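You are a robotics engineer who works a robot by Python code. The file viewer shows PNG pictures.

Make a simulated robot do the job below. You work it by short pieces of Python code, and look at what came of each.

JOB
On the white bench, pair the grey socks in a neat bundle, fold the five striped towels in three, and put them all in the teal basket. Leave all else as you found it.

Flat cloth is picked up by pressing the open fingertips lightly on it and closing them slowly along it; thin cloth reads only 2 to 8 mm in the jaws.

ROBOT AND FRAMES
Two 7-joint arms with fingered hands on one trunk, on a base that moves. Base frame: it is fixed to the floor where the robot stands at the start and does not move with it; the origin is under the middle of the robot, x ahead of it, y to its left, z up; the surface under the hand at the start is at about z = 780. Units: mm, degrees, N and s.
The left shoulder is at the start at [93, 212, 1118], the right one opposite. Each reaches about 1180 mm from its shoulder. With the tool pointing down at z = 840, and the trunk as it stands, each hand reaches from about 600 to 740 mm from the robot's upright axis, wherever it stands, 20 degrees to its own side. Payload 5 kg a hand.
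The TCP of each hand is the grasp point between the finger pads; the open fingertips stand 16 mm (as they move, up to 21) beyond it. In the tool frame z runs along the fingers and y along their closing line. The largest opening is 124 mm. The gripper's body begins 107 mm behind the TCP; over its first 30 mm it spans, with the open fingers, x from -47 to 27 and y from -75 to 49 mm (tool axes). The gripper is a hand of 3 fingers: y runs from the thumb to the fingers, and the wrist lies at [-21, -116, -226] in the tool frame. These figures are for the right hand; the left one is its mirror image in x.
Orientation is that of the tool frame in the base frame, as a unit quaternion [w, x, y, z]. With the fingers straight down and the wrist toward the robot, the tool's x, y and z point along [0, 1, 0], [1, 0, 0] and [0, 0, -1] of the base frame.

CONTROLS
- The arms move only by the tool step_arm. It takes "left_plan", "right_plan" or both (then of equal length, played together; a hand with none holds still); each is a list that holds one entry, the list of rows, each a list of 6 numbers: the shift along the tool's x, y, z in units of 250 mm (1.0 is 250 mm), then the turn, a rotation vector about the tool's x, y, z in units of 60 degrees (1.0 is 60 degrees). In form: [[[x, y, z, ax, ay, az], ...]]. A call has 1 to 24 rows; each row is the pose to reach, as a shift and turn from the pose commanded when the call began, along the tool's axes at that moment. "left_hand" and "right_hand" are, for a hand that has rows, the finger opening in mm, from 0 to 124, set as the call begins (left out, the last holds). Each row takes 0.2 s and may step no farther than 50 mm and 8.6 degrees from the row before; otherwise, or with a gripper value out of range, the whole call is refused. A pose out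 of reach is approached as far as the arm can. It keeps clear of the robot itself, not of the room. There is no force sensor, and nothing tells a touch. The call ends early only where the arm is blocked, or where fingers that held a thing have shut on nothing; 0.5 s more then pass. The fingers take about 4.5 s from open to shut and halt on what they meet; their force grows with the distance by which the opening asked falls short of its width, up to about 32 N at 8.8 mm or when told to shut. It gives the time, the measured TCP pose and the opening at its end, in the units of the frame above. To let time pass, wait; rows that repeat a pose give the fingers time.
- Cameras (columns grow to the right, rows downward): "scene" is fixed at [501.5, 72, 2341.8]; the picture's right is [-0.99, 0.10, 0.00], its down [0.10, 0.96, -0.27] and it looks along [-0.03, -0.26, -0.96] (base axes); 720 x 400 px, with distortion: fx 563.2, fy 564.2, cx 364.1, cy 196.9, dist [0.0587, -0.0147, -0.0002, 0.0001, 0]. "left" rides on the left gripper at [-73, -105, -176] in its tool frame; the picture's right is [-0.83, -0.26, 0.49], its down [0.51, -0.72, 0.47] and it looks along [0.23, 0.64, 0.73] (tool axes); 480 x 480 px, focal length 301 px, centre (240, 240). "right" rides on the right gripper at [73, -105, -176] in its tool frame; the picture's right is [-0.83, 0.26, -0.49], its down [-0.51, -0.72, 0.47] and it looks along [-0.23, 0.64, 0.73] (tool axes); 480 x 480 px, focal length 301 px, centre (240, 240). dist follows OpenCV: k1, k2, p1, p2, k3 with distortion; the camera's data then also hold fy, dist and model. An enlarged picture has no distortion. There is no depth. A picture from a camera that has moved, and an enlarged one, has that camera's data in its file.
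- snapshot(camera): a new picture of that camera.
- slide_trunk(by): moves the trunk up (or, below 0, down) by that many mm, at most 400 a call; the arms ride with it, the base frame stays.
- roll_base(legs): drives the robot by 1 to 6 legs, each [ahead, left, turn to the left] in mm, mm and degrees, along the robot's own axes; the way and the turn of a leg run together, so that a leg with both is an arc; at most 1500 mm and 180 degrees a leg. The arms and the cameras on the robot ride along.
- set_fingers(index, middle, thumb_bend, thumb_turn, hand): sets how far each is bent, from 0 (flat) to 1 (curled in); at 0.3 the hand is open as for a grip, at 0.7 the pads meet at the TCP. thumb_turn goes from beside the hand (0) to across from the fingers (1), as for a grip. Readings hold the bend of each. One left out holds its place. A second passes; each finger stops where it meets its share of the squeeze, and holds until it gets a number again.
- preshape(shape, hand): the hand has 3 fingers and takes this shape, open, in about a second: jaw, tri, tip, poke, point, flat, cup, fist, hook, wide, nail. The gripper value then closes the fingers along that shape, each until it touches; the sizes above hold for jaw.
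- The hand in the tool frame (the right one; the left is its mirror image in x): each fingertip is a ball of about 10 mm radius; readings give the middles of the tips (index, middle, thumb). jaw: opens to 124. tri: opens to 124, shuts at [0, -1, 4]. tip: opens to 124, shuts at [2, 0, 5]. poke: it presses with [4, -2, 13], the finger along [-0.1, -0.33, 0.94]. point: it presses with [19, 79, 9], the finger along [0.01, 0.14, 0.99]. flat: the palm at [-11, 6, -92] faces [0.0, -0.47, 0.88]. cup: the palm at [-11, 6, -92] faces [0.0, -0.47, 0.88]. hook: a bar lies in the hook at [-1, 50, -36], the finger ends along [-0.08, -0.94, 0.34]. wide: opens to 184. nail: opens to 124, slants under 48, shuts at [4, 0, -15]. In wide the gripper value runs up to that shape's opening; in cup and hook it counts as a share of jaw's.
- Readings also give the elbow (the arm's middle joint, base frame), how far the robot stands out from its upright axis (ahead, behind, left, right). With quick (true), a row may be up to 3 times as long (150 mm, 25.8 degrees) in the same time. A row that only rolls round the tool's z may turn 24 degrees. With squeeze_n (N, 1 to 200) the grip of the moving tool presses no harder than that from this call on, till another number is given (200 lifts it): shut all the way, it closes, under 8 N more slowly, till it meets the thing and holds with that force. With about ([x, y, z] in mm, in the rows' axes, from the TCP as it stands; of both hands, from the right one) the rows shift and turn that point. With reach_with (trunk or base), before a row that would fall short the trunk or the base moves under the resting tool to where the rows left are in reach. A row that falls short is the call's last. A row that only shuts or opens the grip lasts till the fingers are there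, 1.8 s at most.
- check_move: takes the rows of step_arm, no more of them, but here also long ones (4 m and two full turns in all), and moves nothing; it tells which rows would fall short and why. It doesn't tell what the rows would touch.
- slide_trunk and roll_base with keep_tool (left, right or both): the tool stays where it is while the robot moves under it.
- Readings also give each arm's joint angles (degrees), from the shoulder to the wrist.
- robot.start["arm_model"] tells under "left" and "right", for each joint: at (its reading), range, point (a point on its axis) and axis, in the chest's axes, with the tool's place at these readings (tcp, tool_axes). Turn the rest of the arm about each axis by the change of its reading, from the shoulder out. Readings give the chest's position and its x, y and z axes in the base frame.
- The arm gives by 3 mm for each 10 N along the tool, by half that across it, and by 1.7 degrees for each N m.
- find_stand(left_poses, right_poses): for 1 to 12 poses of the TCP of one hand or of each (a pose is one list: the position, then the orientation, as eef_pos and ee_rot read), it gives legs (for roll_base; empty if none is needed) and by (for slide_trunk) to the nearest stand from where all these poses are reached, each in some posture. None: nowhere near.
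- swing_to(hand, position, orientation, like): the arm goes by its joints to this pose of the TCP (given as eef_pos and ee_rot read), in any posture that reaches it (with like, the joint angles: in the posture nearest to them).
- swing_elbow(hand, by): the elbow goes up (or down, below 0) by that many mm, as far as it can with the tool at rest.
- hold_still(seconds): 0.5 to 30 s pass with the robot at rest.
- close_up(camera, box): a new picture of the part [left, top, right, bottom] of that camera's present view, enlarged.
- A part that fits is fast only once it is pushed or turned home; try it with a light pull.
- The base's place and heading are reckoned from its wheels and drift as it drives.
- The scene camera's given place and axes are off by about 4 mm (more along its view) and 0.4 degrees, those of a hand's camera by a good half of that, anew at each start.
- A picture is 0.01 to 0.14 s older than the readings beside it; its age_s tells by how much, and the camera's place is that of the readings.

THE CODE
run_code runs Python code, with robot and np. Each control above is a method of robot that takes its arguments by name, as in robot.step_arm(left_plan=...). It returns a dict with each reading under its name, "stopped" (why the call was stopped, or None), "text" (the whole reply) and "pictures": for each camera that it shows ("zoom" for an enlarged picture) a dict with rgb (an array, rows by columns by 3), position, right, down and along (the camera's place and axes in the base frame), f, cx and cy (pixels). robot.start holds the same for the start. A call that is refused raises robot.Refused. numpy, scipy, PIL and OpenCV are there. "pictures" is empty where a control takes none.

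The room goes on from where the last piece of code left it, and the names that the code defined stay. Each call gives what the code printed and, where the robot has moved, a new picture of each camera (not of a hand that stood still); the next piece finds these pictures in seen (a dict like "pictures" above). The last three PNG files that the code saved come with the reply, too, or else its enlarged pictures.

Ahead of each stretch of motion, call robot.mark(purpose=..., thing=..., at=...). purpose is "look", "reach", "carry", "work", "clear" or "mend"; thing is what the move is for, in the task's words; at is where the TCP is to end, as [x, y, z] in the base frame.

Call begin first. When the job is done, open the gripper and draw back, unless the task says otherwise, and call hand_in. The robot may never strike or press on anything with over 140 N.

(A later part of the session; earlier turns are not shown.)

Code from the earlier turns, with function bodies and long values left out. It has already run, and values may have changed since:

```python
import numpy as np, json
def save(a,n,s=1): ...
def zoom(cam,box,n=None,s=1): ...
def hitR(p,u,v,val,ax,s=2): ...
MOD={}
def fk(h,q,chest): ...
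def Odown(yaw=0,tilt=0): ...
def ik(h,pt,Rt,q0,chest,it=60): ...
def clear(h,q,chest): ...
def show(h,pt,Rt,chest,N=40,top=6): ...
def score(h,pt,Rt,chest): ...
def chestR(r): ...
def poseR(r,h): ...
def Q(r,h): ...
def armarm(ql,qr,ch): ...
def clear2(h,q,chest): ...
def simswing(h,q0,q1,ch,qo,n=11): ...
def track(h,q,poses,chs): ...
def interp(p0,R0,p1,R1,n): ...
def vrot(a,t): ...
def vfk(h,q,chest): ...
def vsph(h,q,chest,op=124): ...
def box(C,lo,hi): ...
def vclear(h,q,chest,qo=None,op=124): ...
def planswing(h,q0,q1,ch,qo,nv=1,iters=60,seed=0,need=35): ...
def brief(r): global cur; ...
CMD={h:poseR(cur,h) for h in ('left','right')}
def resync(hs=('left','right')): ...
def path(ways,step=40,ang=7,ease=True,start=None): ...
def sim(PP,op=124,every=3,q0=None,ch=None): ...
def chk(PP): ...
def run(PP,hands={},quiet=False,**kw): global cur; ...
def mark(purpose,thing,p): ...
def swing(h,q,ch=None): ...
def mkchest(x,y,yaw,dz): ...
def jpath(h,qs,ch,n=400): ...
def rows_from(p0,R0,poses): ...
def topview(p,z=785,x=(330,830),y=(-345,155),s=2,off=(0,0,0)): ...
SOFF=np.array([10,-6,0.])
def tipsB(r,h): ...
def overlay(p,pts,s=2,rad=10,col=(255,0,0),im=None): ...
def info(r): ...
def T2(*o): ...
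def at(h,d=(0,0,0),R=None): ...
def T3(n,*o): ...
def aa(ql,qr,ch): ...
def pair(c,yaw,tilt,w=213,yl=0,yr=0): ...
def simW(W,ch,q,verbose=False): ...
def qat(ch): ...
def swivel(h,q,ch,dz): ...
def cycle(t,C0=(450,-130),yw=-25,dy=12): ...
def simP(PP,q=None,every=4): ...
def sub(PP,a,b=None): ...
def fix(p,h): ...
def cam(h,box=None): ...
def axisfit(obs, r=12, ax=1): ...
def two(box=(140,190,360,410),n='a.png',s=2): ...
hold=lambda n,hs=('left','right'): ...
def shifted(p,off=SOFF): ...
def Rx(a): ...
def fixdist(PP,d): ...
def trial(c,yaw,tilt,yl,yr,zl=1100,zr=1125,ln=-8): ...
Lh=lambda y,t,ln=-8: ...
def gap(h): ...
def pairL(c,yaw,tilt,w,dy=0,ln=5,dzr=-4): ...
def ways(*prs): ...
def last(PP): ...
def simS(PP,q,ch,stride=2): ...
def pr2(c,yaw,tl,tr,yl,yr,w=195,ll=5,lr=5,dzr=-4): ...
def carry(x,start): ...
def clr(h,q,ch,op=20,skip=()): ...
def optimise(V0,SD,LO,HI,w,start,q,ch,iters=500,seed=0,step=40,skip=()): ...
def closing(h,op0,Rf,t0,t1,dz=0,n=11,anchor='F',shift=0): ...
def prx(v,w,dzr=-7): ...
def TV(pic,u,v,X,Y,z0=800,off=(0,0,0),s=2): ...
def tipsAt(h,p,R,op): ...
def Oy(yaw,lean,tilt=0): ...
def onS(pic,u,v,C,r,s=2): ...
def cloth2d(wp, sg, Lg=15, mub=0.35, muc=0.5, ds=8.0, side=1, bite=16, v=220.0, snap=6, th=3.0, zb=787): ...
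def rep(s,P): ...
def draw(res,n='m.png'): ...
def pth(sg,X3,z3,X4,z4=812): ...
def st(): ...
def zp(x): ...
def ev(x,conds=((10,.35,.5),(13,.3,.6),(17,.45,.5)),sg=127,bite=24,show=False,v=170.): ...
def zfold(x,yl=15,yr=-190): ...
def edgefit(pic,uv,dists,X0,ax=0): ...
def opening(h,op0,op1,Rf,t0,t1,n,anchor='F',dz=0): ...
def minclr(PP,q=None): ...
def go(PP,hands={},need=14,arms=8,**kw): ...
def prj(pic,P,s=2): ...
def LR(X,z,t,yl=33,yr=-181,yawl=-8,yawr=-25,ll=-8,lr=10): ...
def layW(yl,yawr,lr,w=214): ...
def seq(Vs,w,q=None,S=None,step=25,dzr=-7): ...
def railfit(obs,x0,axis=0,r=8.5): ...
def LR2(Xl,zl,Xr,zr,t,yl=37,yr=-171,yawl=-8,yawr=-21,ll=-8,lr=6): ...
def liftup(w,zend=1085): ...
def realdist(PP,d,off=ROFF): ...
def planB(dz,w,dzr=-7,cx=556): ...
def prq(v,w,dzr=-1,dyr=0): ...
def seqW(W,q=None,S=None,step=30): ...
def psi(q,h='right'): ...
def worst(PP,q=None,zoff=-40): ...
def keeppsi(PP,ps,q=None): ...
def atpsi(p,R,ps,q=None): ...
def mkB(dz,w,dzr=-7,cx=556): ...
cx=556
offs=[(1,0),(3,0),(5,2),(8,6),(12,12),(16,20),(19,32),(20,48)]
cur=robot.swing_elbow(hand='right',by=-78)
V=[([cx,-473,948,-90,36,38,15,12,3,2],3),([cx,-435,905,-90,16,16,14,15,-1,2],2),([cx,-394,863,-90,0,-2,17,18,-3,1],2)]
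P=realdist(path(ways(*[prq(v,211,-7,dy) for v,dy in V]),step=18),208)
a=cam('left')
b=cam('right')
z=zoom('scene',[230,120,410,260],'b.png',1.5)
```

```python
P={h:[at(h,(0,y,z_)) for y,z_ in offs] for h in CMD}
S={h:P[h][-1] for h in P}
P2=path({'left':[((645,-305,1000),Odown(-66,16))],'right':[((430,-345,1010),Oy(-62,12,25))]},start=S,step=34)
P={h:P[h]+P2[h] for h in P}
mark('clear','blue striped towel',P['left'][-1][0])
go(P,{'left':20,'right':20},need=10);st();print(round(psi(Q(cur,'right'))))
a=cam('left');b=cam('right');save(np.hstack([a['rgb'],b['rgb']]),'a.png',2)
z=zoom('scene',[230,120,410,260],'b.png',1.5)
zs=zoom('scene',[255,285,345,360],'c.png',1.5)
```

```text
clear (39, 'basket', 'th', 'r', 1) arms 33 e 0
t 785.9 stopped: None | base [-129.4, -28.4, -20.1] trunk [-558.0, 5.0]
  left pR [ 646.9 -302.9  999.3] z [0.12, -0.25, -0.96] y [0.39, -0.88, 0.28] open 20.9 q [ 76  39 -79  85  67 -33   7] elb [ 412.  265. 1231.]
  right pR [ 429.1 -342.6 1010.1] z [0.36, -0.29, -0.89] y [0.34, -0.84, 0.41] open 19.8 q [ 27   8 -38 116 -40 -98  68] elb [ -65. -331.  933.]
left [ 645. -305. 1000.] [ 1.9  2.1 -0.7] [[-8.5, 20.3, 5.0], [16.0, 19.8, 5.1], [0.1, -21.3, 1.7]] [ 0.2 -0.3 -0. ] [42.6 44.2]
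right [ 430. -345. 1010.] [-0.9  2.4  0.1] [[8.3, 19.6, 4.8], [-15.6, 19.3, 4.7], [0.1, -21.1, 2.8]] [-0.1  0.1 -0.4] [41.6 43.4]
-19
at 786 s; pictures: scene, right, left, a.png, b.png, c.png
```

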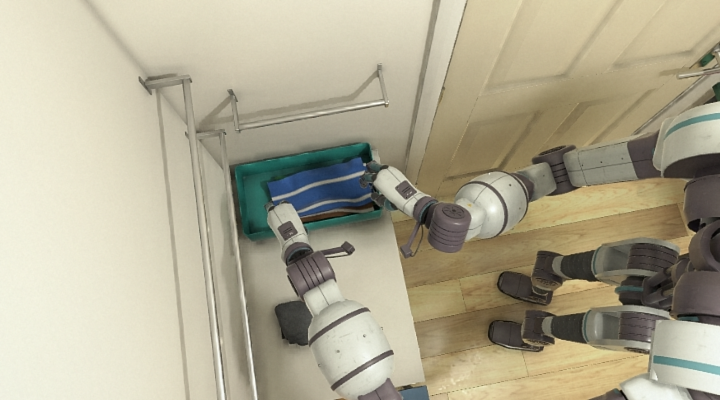

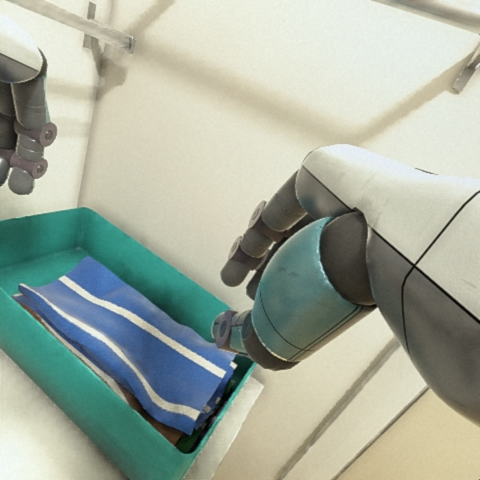

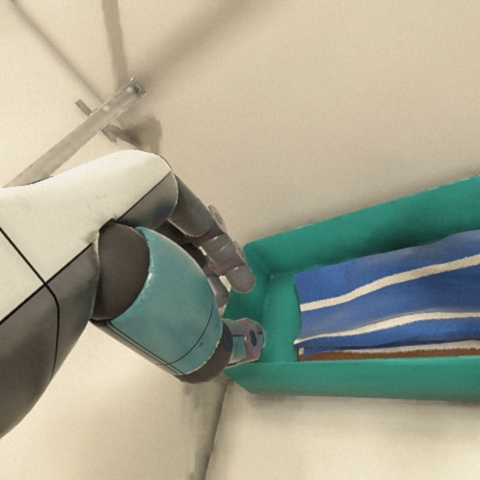

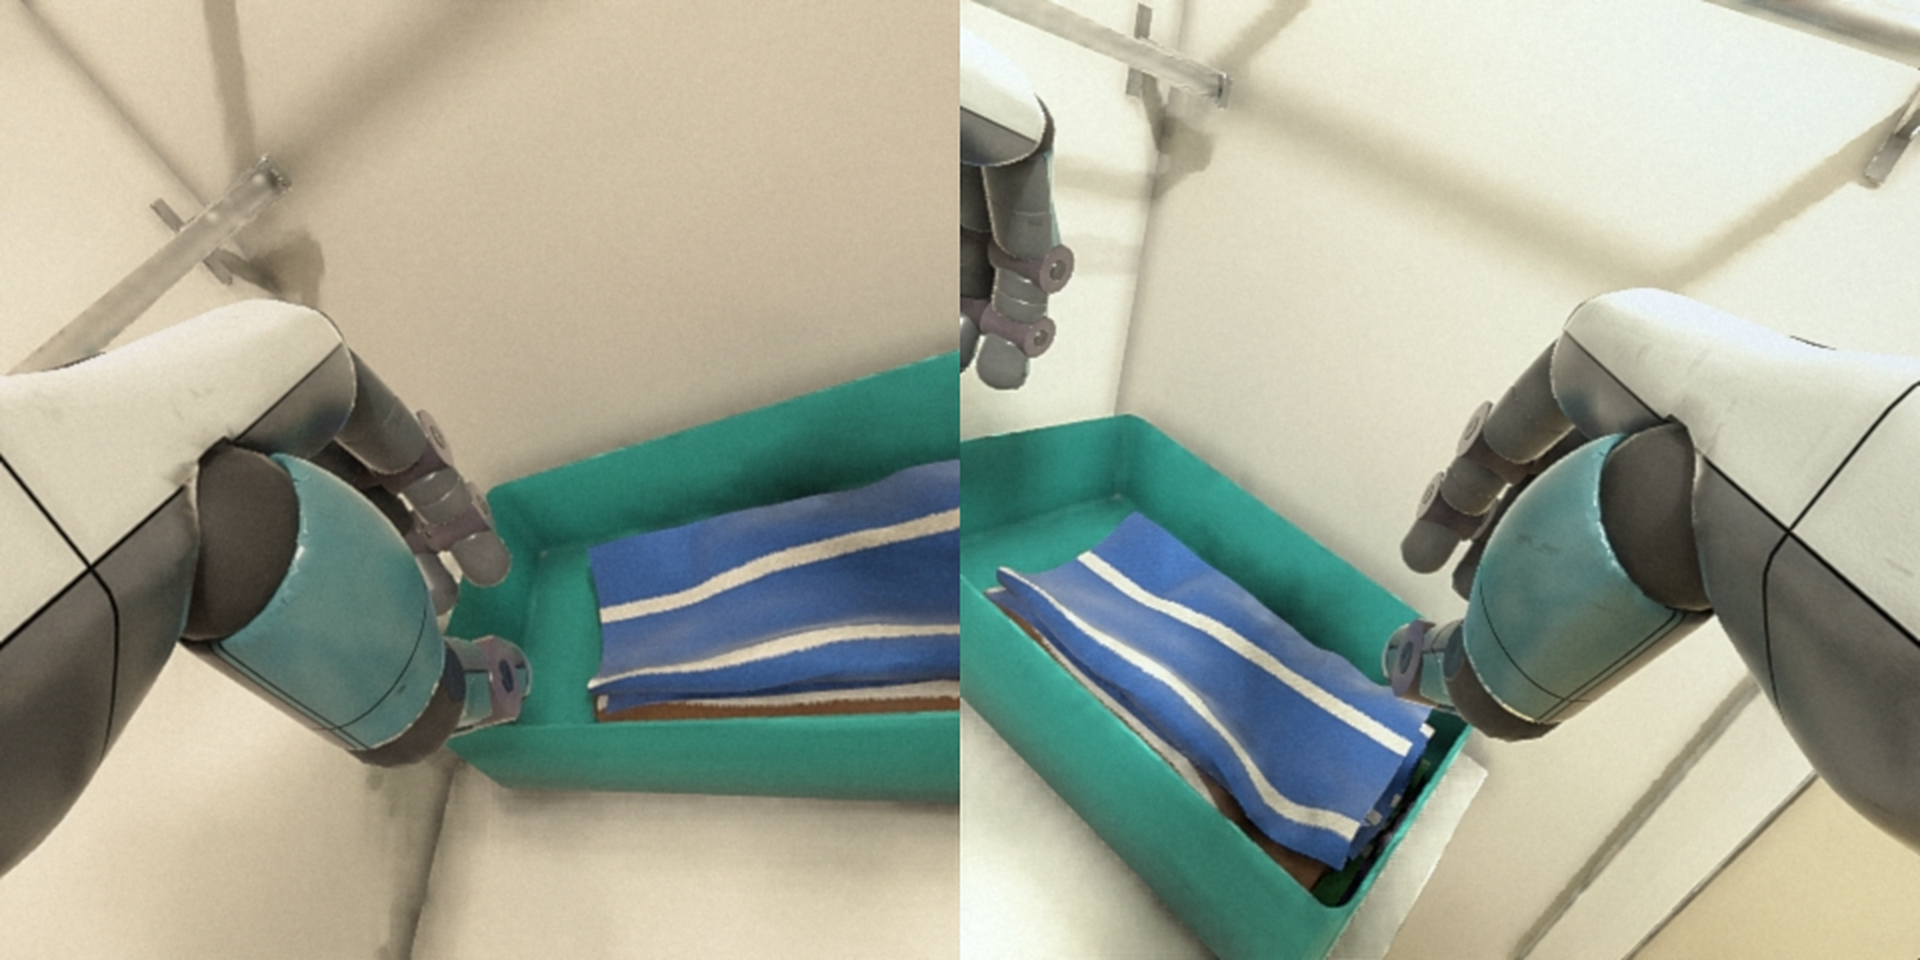

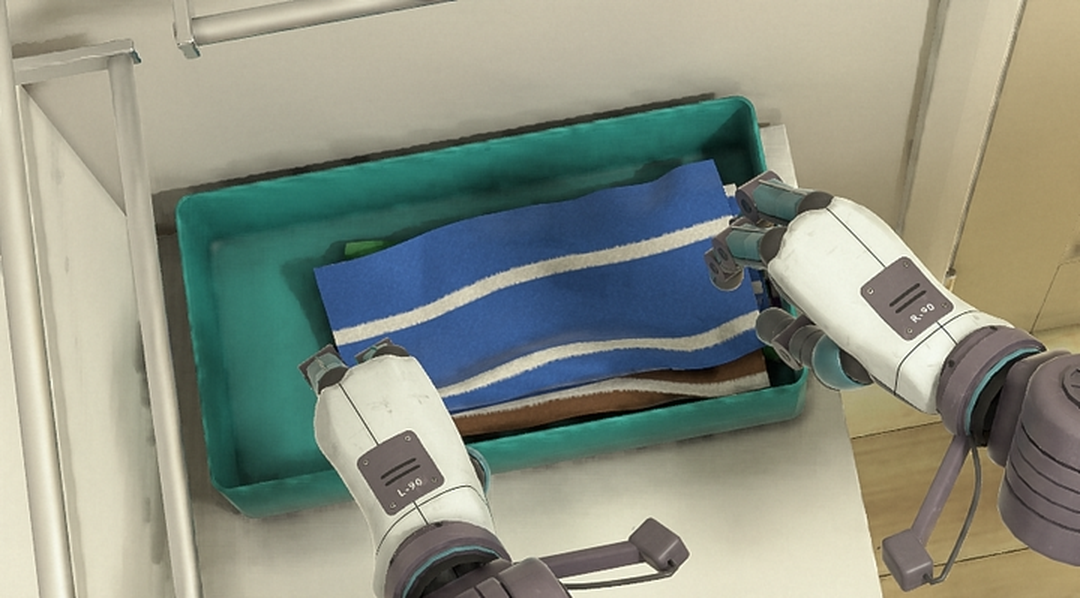

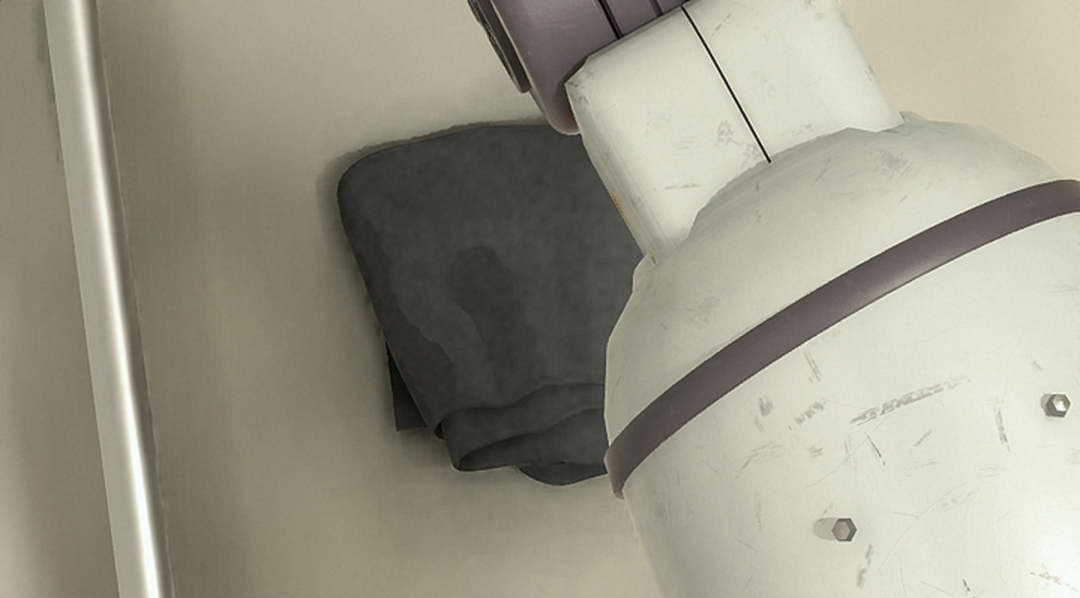

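```python
zB=z
for nm,(u,v),zz in [('blue far end',(315,268),848),('blue far end',(335,345),848),('blue far hem',(560,205),848),('blue near',(560,385),845),('blue R far',(713,160),848),('blue R near',(760,350),845),('rim in far',(188,215),876),('rim in near',(222,482),876),('floor far',(212,243),790),('floor near',(243,470),790),('green corner',(345,243),820)]:
    print(nm,np.round(hitR(z,u,v,zz,2,1.5)+SOFF))
ch=chestR(cur)
for h in ('left','right'):
    for yaw,tl,ln in [(0,25,0),(-12,25,0),(-12,25,-10),(0,25,-10),(-20,25,-10)]:
        W={h:[((660,-300,1000),Oy(-30,ln,tl)),((680,-80,830),Odown(0,10)),((700,-250,1000),Oy(yaw,ln,tl)),((755,-420,920),Oy(yaw,ln,tl)),((728,-420,872),Oy(yaw,ln,tl))]}
        P=path(W,step=30);q=Q(cur,h);o=[]
        for p,R in P[h]:
            q,e=ik(h,p,R,q,ch,30);lo,hi=MOD[h]['rng'].T;o.append((e,np.minimum(q-lo,hi-q).min(),clr(h,q,ch,skip=('bench','basket'))))
        print(h,yaw,tl,ln,'e',round(max(x[0] for x in o)),'lim',round(min(x[1] for x in o)),min(x[2] for x in o[-8:]),np.round(q),np.round(fk(h,q,ch)[2][3]))
```

```text
blue far end [ 698. -465.  848.]
blue far end [ 693. -411.  848.]
blue far hem [ 536. -479.  848.]
blue near [ 555. -360.  845.]
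blue R far [ 432. -492.  848.]
blue R near [ 425. -360.  845.]
rim in far [ 770. -505.  876.]
rim in near [ 770. -328.  876.]
floor far [ 771. -513.  790.]
floor near [ 770. -355.  790.]
green corner [ 680. -487.  820.]
left 0 25 0 e 0 lim 25 (18, 'railL', 'h3') [ 64.   2. -67.  47. -12. -64.  87.] [ 325.  -15. 1120.]
left -12 25 0 e 0 lim 30 (16, 'railL', 'h3') [ 63.   7. -67.  54.  -9. -55.  79.] [ 338.   30. 1109.]
left -12 25 -10 e 0 lim 32 (16, 'railL', 'h3') [ 59.   9. -62.  57. -11. -50.  84.] [ 331.   52. 1090.]
left 0 25 -10 e 0 lim 28 (20, 'railL', 'h3') [ 61.   5. -63.  52. -15. -61.  93.] [ 323.   13. 1098.]
left -20 25 -10 e 0 lim 35 (12, 'railL', 'h3') [ 59.  12. -61.  58.  -6. -42.  77.] [ 336.   72. 1088.]
right 0 25 0 e 0 lim 16 (-1, 'frame', 'fore220') [ 57.  14. -49.  55.  34. -25.   9.] [  88. -446. 1080.]
right -12 25 0 e 0 lim 16 (19, 'railL', 'h3') [ 53.  10. -43.  59.   7. -32.  32.] [  86. -414. 1056.]
right -12 25 -10 e 0 lim 16 (16, 'railL', 'h3') [ 53.   9. -45.  59.  -3. -36.  32.] [  92. -404. 1056.]
right 0 25 -10 e 0 lim 16 (15, 'frame', 'fore360') [ 56.  12. -49.  58.  19. -28.  13.] [  87. -436. 1072.]
right -20 25 -10 e 0 lim 16 (14, 'railL', 'h3') [ 53.   6. -45.  58. -13. -42.  43.] [ 101. -386. 1055.]
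at 786 s; pictures: none, as the robot has not moved
```

```python
WL={'left':[((650,-190,985),Odown(-30,12)),((665,-85,925),Odown(-3,10)),((680,-80,800),Odown(0,6)),((690,-120,960),Odown(-3,15)),((715,-330,985),Odown(-6,25)),((745,-420,930),Odown(-6,25)),((728,-420,872),Odown(-6,25))]}
PL_=path(WL,step=40);qs=[];q=Q(cur,'left')
for p,R in PL_['left']:
    q,e=ik('left',p,R,q,ch,30);qs.append(q)
print('left clr',min(clr('left',q,ch,skip=('bench','basket')) for q in qs))
for p,R in [((330,-350,980),Oy(-55,15,28)),((300,-360,930),Oy(-55,15,28)),((330,-380,920),Oy(-45,15,30)),((320,-380,880),Oy(-40,15,35)),((300,-400,900),Oy(-45,15,35))]:
    P=path({'right':[(p,R)]},step=30);q=Q(cur,'right');o=[]
    for pp,RR in P['right']:
        q,e=ik('right',pp,RR,q,ch,30);lo,hi=MOD['right']['rng'].T;o.append((e,np.minimum(q-lo,hi-q).min(),clr('right',q,ch)))
    print(p,'e',round(max(x[0] for x in o)),'lim',round(min(x[1] for x in o)),min(x[2] for x in o),np.round(q),np.round(fk('right',q,ch)[2][3]),min(aa(ql,q,ch) for ql in qs[4:]))
```

```text
left clr (21, 'railL', 'h3')
(330, -350, 980) e 0 lim 14 (103, 'wallY', 'elbow') [ 14.  20. -39. 130. -39. -89.  73.] [-202. -375.  923.] (94, 'fore280', 'cam')
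(300, -360, 930) e 0 lim 15 (93, 'wallY', 'elbow') [  8.  24. -38. 129. -41. -84.  79.] [-256. -385.  928.] (127, 'fore220', 'cam')
(330, -380, 920) e 0 lim 18 (54, 'wallY', 'elbow') [ 10.  29. -37. 126. -34. -72.  78.] [-263. -424.  946.] (132, 'fore220', 'cam')
(320, -380, 880) e 0 lim 19 (40, 'wallY', 'elbow') [  7.  32. -39. 122. -42. -63.  87.] [-296. -438.  959.] (158, 'fore110', 'kn')
(300, -400, 900) e 0 lim 19 (41, 'wallY', 'elbow') [  5.  33. -37. 125. -42. -68.  86.] [-305. -437.  960.] (174, 'fore220', 'cam')
at 786 s; pictures: none, as the robot has not moved
```

```python
W={'left':[((648,-190,975),Odown(-32,13)),((655,-82,925),Odown(-2,10))],'right':[((385,-345,1002),Oy(-59,13,26)),((345,-345,990),Oy(-56,14,27))]}
P=path(W,step=32);simP(P)
mark('reach','grey socks',(678,-80,802))
go(P,{'left':124},need=25);st()
a=cam('left');aS=a;save(a['rgb'],'a.png',2)
print(prj(a,[(680,-80,810)]))
zs=zoom('scene',[255,285,345,360],'c.png',1.5)
```

```text
sim n 12 e 0 clear (50, 'railL', 'h3', 'l', 0) lim (16, 'r', 4, 10) arms (83, 'cam', 'cam', 0) |q6|min 33
    [ 58  48 -67 102  17 -75  80] [ 17  17 -39 128 -39 -92  70] Relb [-174. -366.  921.]
clear (50, 'railL', 'h3', 'l', 0) arms 83 e 0
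t 788.6 stopped: None | base [-129.4, -28.4, -20.1] trunk [-558.0, 5.0]
  left pR [657.2 -80.1 926. ] z [0.18, -0.0, -0.98] y [0.98, -0.03, 0.18] open 116.6 q [ 58  48 -67 102  17 -75  80] elb [ 351.  361. 1165.]
  right pR [ 343.8 -342.3  989.5] z [0.43, -0.26, -0.87] y [0.41, -0.8, 0.44] open 19.8 q [ 17  17 -39 128 -39 -92  70] elb [-173. -362.  919.]
left [655. -82. 925.] [2.2 1.9 1. ] [[-8.5, 70.7, 4.4], [16.3, 71.5, 5.2], [-1.5, -71.6, 1.8]] [ 0.1 -0.2  0. ] [142.5 144.2]
right [ 345. -345.  990.] [-1.2  2.7 -0.5] [[8.3, 19.6, 4.8], [-15.6, 19.3, 4.7], [0.1, -21.1, 2.8]] [-0.1  0.2 -0.2] [41.6 43.4]
[[592. 681.]]
at 789 s; pictures: scene, right, left, a.png, c.png
```

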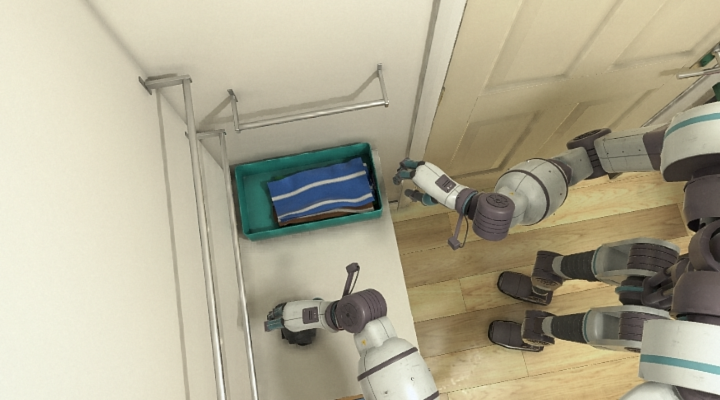

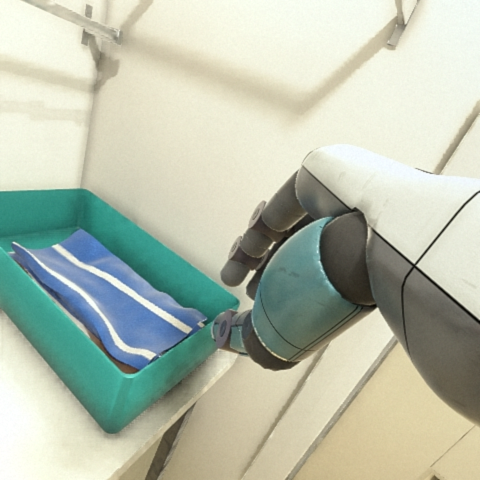

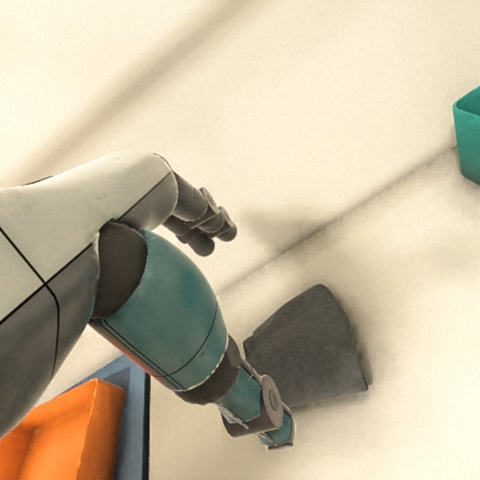

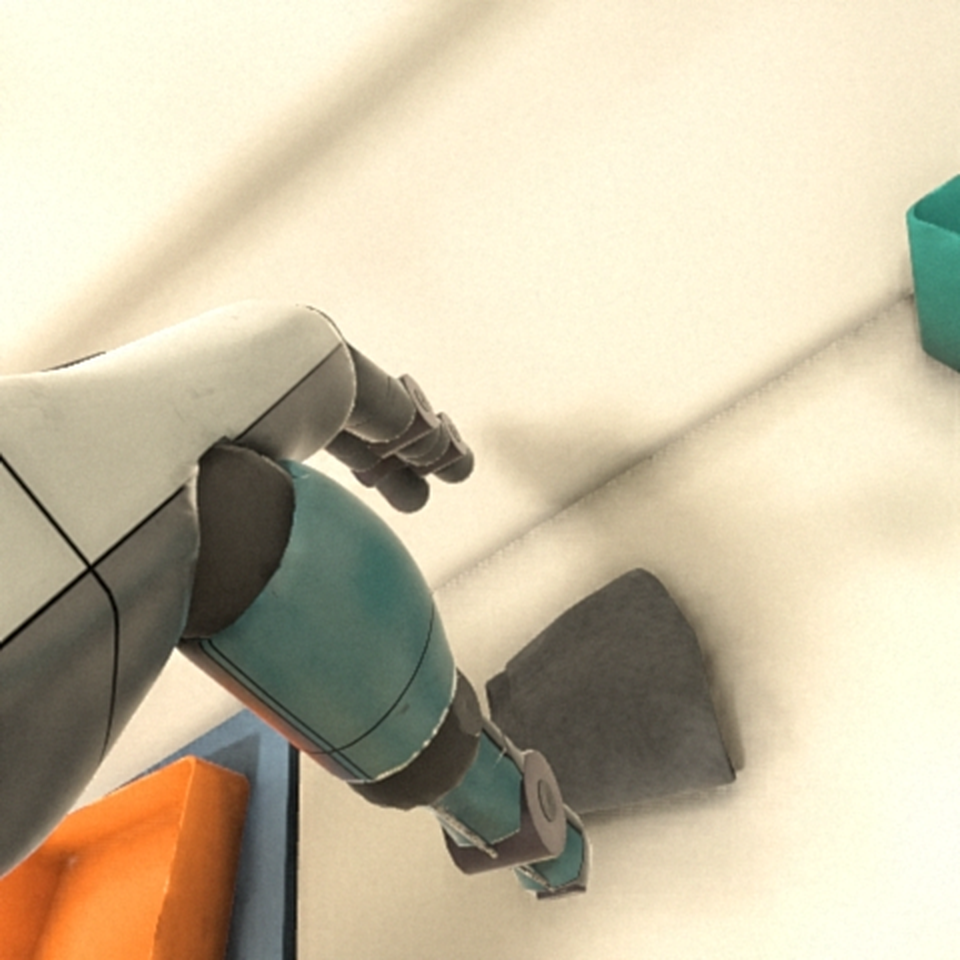

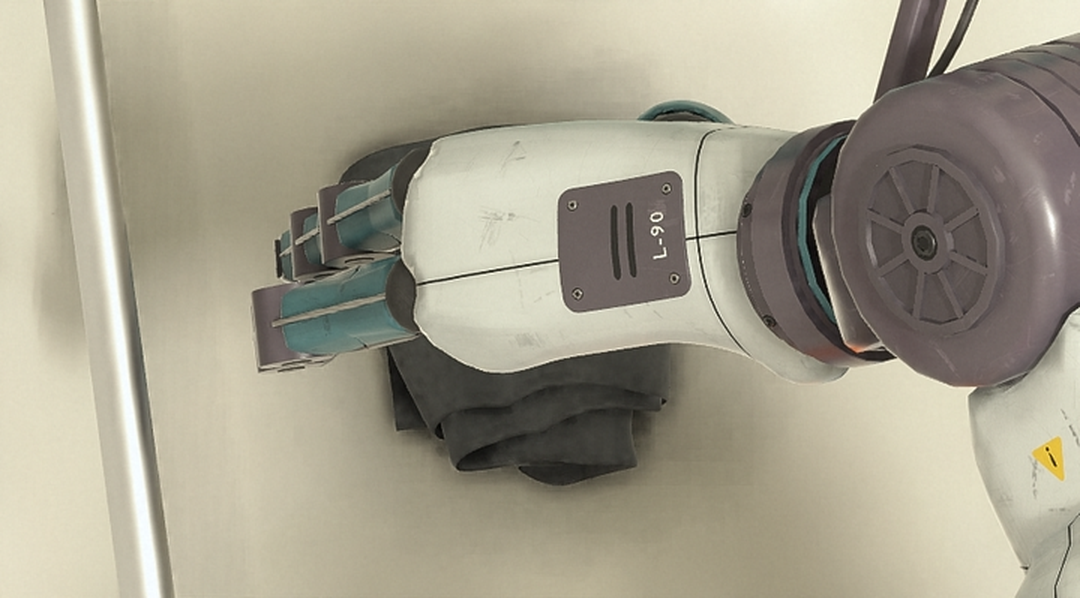

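```python
a2=cam('left',[230,270,390,430]);im=np.clip((a2['rgb'].astype(float)-30)*2.2,0,255);save(im,'a.png',2)
for nm,(u,v),zz in [('far right',(642,570),815),('near right',(733,780),797),('far mid',(570,615),818),('far left',(505,665),820),('far left2',(487,685),815),('near mid',(585,812),797),('right mid',(705,660),810)]:
    print(nm,np.round(hitR(a,u,v,zz,2)))
for nm,(u,v),zz in [('far right',(342,175),812),('flap',(388,350),792),('flap corner',(397,430),792),('outer far left',(438,432),812),('outer near left',(666,405),805),('inner',(460,468),810),('inner',(635,465),805),('near',(672,350),805)]:
    print('scene',nm,np.round(hitR(zs,u,v,zz,2,1.5)+SOFF))
im=np.clip((zs['rgb'].astype(float)-25)*3,0,255);save(im[150:350,200:500],'b.png',3.5)
```

```text
far right [ 719. -129.  815.]
near right [ 618. -118.  797.]
far mid [715. -84. 818.]
far left [706. -41. 820.]
far left2 [704. -26. 815.]
near mid [632. -51. 797.]
right mid [ 663. -133.  810.]
scene far right [ 728. -130.  812.]
scene flap [723. -73. 792.]
scene flap corner [724. -46. 792.]
scene outer far left [708. -43. 812.]
scene outer near left [634. -38. 805.]
scene inner [703. -30. 810.]
scene inner [647. -21. 805.]
scene near [629. -55. 805.]
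at 791 s; pictures: a.png, b.png
```

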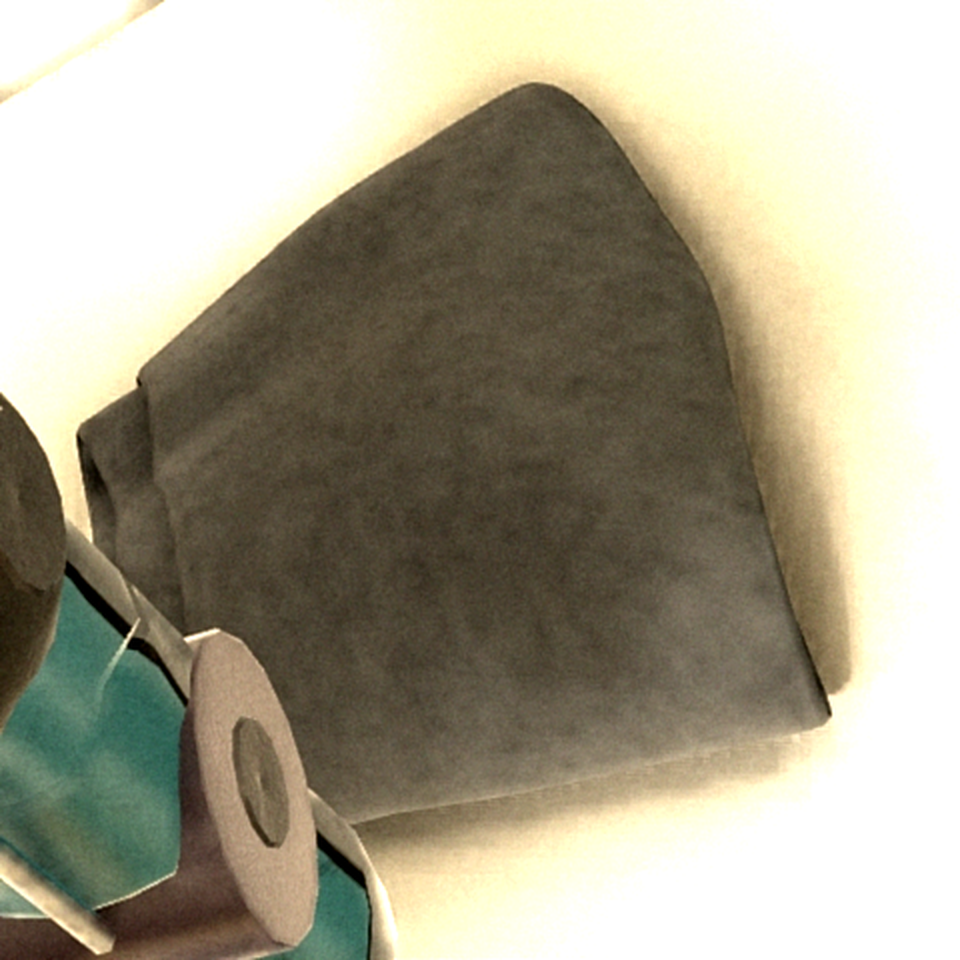

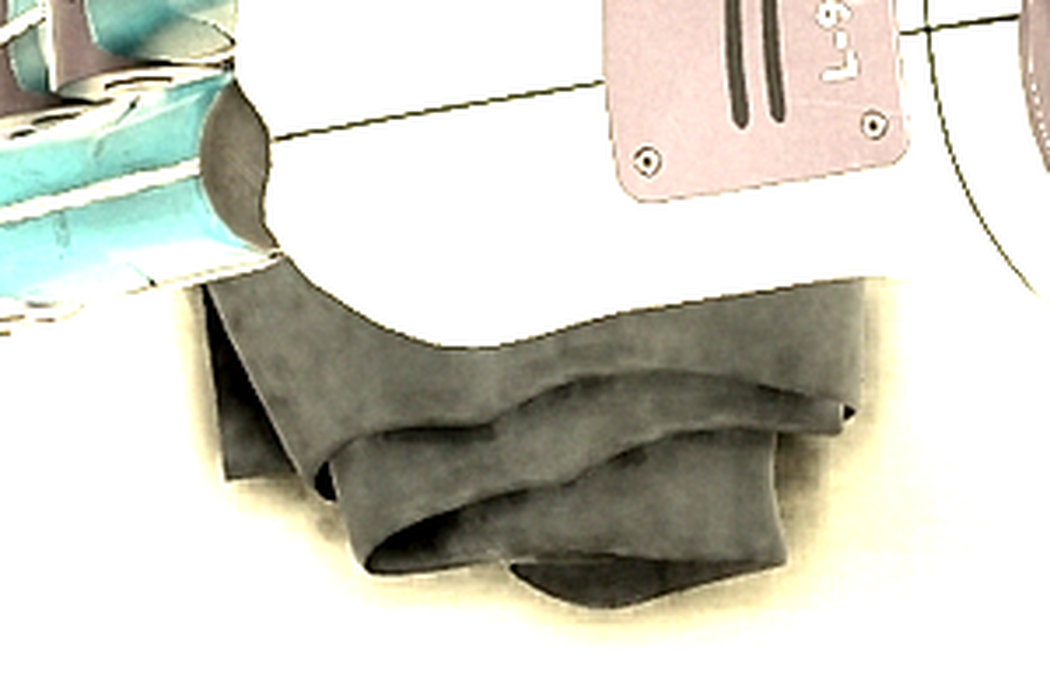

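```python
RS=Odown(0,0)
P=path({'left':[((671,-81,850),Odown(0,2)),((673,-81,801.5),RS)]},step=22)
mark('reach','grey socks',(673,-81,801.5))
go(P,need=-3,quiet=True);st()
run(hold(2,('left',)),{'left':30},squeeze_n=8);st()
a2=cam('left',[140,170,380,410]);im=np.clip((a2['rgb'].astype(float)-15)*1.5,0,255);save(im,'a.png',2)
zs=zoom('scene',[255,285,345,360],'c.png',1.5)
```

```text
clear (53, 'bench', 'kn', 'l', 7) arms 175 e 0
left [673.  -81.  801.5] [2.6 2.6 0.7] [[-8.5, 70.7, 4.4], [16.3, 71.5, 5.2], [-1.5, -71.6, 1.8]] [ 0.3 -0.2 -0.1] [142.5 144.2]
right [ 345. -345.  990.] [-1.1  2.9  0. ] [[8.3, 19.6, 4.8], [-15.6, 19.3, 4.7], [0.1, -21.1, 2.8]] [-0.1  0.3 -0.2] [41.6 43.4]
t 796.2 stopped: None | base [-129.4, -28.4, -20.1] trunk [-558.0, 5.0]
  left pR [675.6 -78.5 802.2] z [0.0, 0.01, -1.0] y [1.0, -0.0, 0.0] open 25.7 q [ 56  42 -68  85  23 -66  76] elb [ 348.  319. 1129.]
  right pR [ 343.9 -342.2  989.7] z [0.43, -0.26, -0.87] y [0.41, -0.8, 0.44] open 19.8 q [ 17  17 -39 128 -39 -92  70] elb [-173. -362.  920.]
left [673.  -81.  801.5] [2.6 2.5 0.7] [[-7.9, 19.8, 5.1], [16.6, 21.6, 5.0], [0.1, -23.7, 3.8]] [ 0.3 -0.2 -0.1] [44.2 48.2]
right [ 345. -345.  990.] [-1.1  2.8 -0.3] [[8.3, 19.6, 4.8], [-15.6, 19.3, 4.7], [0.1, -21.1, 2.8]] [-0.1  0.3 -0.3] [41.6 43.4]
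at 796 s; pictures: scene, left, a.png, c.png
```

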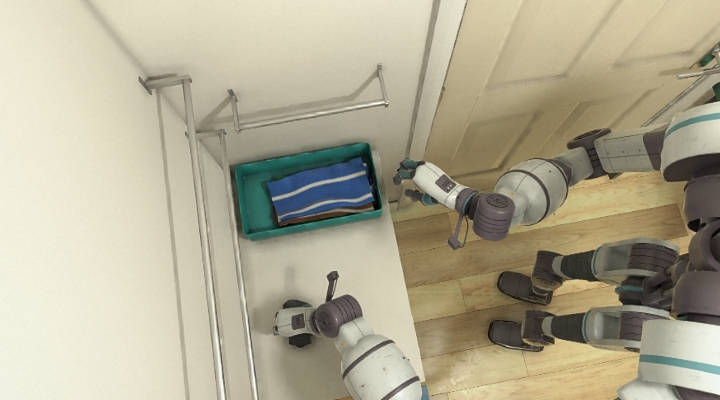

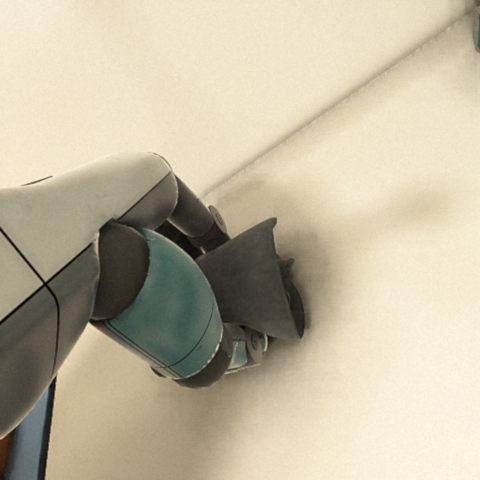

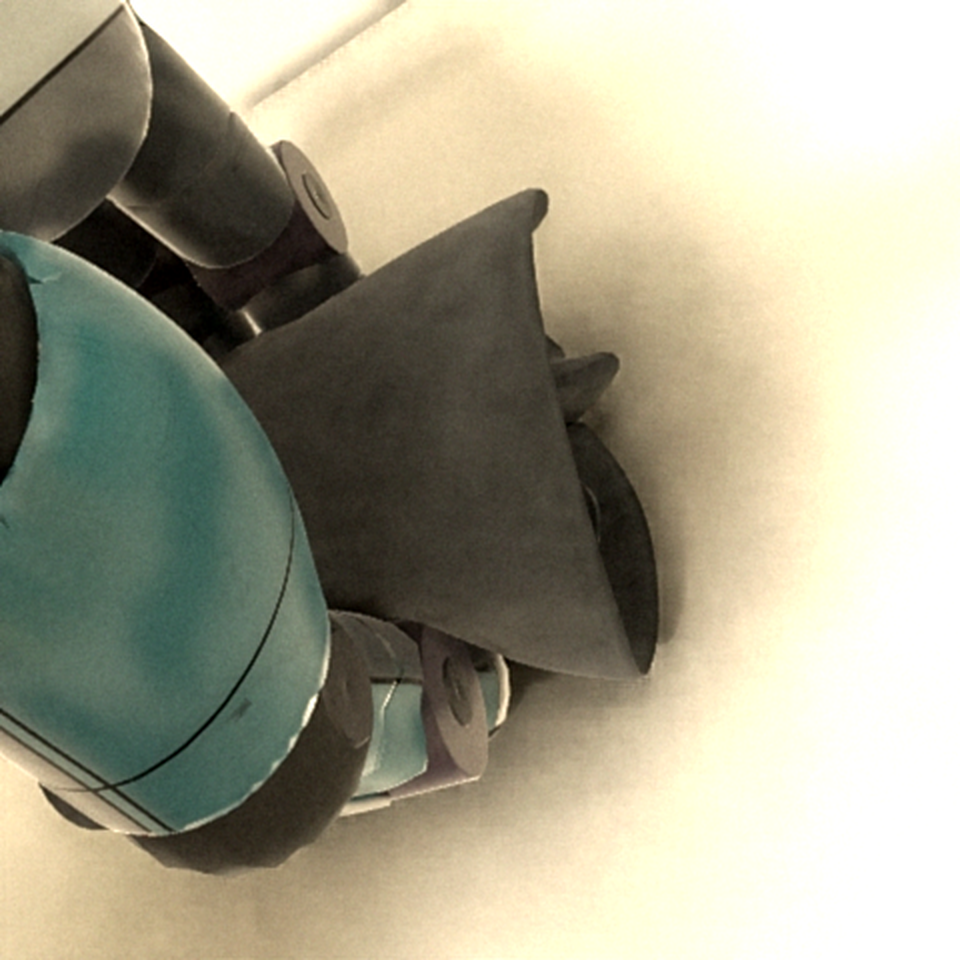

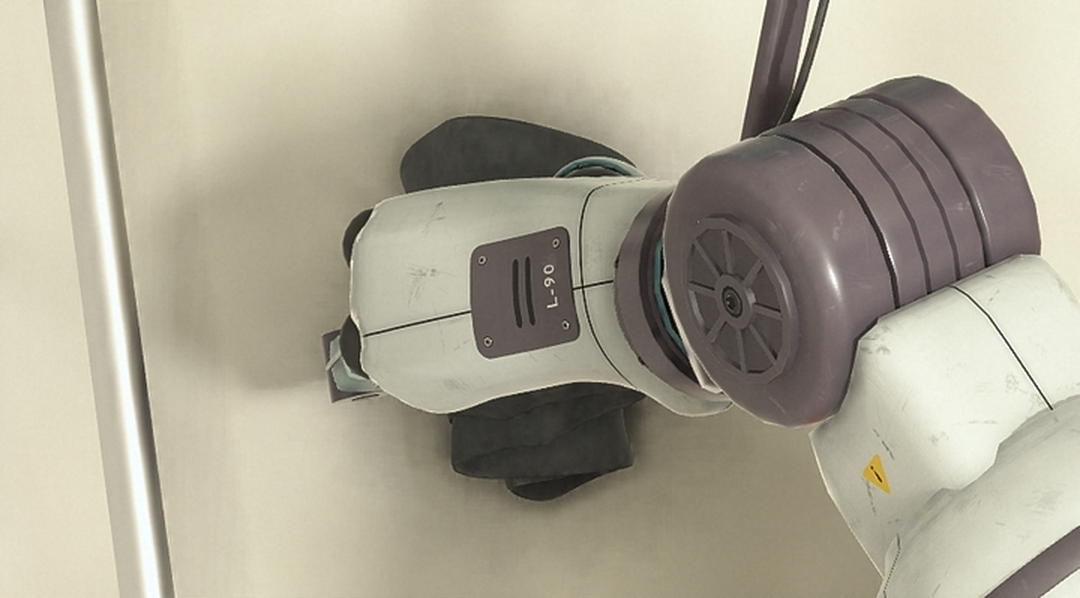

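```python
mark('carry','grey socks',(690,-130,950))
run(hold(1,('left',)),{'left':8},squeeze_n=6,quiet=True);print(gap('left'))
S={'left':at('left',(0,0,10))}
P=path({'left':[((675,-84,860),Odown(0,4)),((688,-130,945),Odown(-3,14))]},start=S,step=22)
P={'left':[at('left',(0,0,3)),S['left']]+P['left']}
go(P,need=5);st()
a=cam('left');b=cam('right');save(np.hstack([a['rgb'],b['rgb']]),'a.png',2)
zs=zoom('scene',[245,250,345,350],'c.png',1.5)
```

```text
[39.6 44.6]
clear (50, 'railL', 'h3', 'l', 10) arms 172 e 0
t 799.5 stopped: None | base [-129.4, -28.4, -20.1] trunk [-558.0, 5.0]
  left pR [ 689.9 -128.   946.2] z [0.24, -0.01, -0.97] y [0.97, -0.05, 0.24] open 20.7 q [ 62  43 -68  97  14 -74  78] elb [ 369.  316. 1164.]
  right pR [ 344.4 -342.4  990.4] z [0.43, -0.26, -0.87] y [0.41, -0.8, 0.44] open 19.8 q [ 17  17 -39 128 -39 -92  70] elb [-173. -362.  920.]
left [ 688. -130.  945.] [1.9 2.  1.2] [[-7.8, 16.1, 3.8], [16.3, 17.5, 4.2], [1.0, -18.8, 2.6]] [ 0.3  0.  -0.1] [36.  39.4]
right [ 345. -345.  990.] [-0.6  2.6  0.4] [[8.3, 19.6, 4.8], [-15.6, 19.3, 4.7], [0.1, -21.1, 2.8]] [-0.1  0.2 -0.2] [41.6 43.4]
at 800 s; pictures: scene, left, a.png, c.png
```

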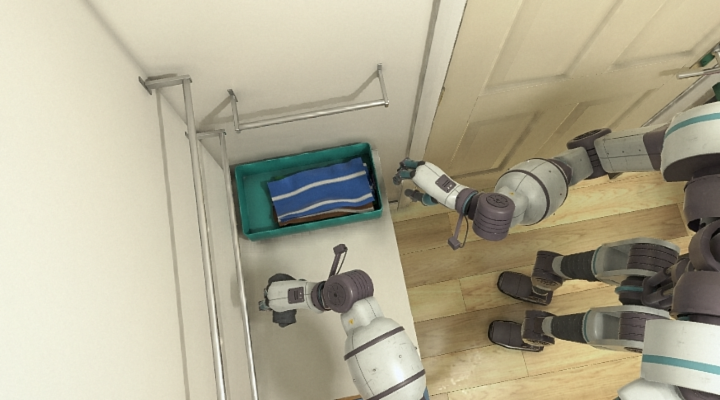

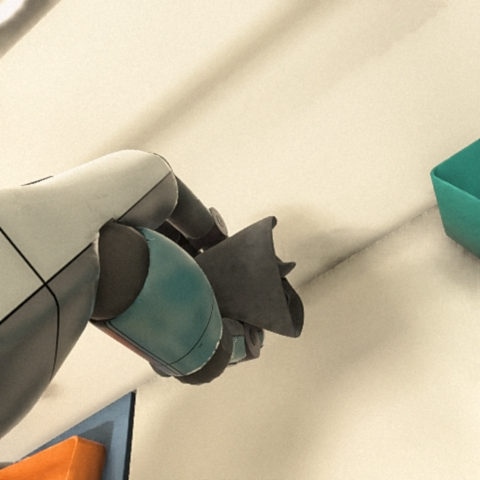

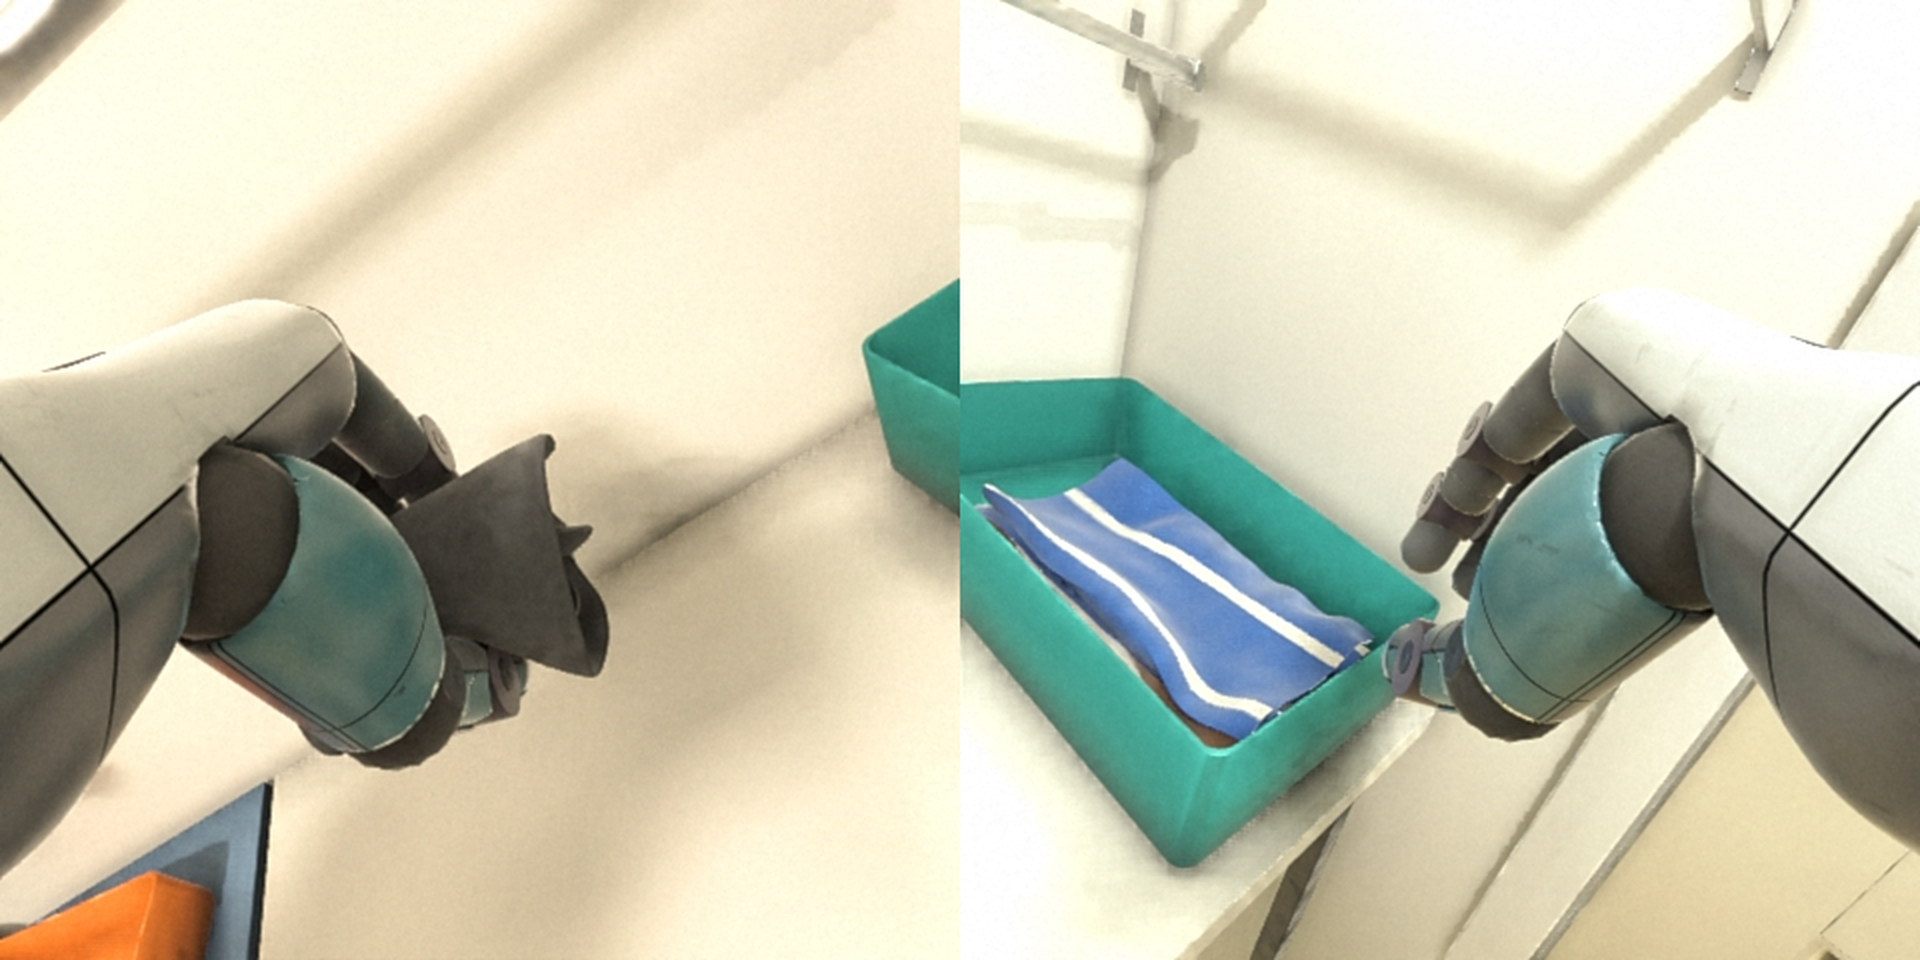

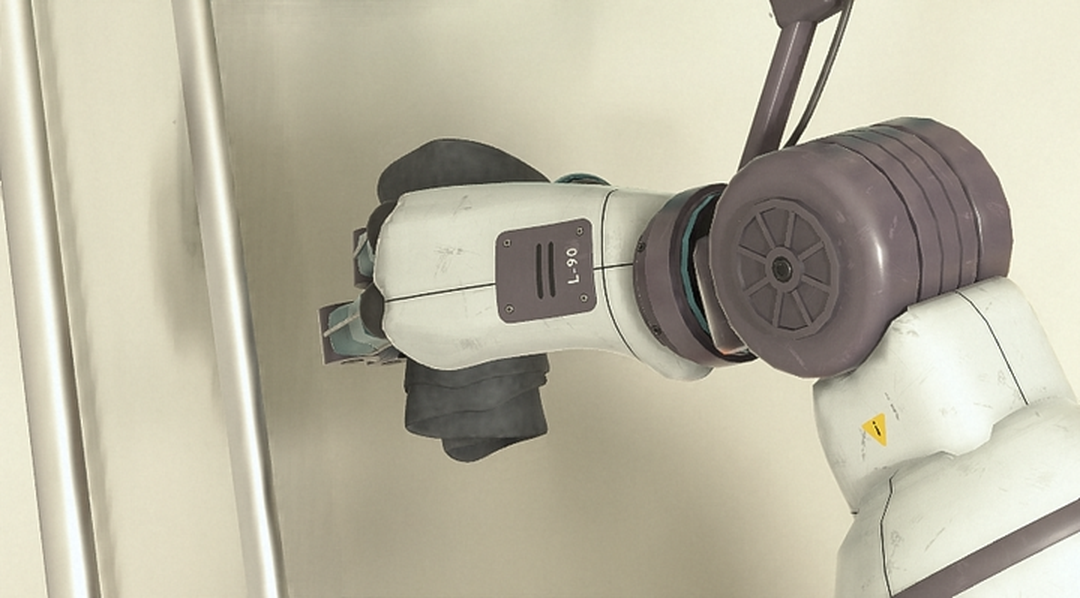

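```python
P=path({'left':[((700,-280,940),Odown(-8,14)),((718,-405,925),Odown(-6,10)),((726,-424,900),Odown(-4,8))]},step=32)
simP(P);chk(P)
mark('carry','grey socks',(729,-424,866))
go(P,need=12);st()
a=cam('left');b=cam('right');save(np.hstack([a['rgb'],b['rgb']]),'a.png',2)
z=zoom('scene',[220,150,320,250],'b.png',1.5)
b2=cam('right',[0,90,170,260]);save(b2['rgb'],'c.png',2)
```

```text
sim n 12 e 0 clear (31, 'wallX', 'kn', 'l', 11) lim (26, 'l', 2, 11) arms (81, 'elbow', 'cam', 11) |q6|min 64
    [ 72   3 -70  45  17 -64  72] [ 17  17 -39 128 -39 -92  70] Relb [-173. -362.  920.]
every row is in reach
left fingertips at the last pose, as now bent (base frame): [[775.0, -371.0, 898.0], [776.0, -347.0, 898.0], [739.0, -364.0, 894.0]]
clear (31, 'wallX', 'kn', 'l', 11) arms 81 e 0
t 802.7 stopped: None | base [-129.4, -28.4, -20.1] trunk [-558.0, 5.0]
  left pR [ 727.7 -421.7  900.5] z [0.14, -0.0, -0.99] y [0.99, -0.07, 0.14] open 20.5 q [ 72   3 -69  45  16 -64  71] elb [ 357.  -16. 1173.]
  right pR [ 344.2 -342.3  990. ] z [0.43, -0.26, -0.87] y [0.41, -0.8, 0.44] open 19.8 q [ 17  17 -39 128 -39 -92  70] elb [-173. -362.  919.]
left [ 726. -424.  900.] [1.7 2.3 0.5] [[-7.8, 16.1, 3.8], [15.5, 17.2, 4.8], [-0.9, -19.5, 3.2]] [ 0.4 -0.2 -0.1] [36.3 40.2]
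right [ 345. -345.  990.] [-0.8  2.7  0. ] [[8.3, 19.6, 4.8], [-15.6, 19.3, 4.7], [0.1, -21.1, 2.8]] [-0.1  0.3 -0.2] [41.6 43.4]
at 803 s; pictures: scene, left, a.png, b.png, c.png
```

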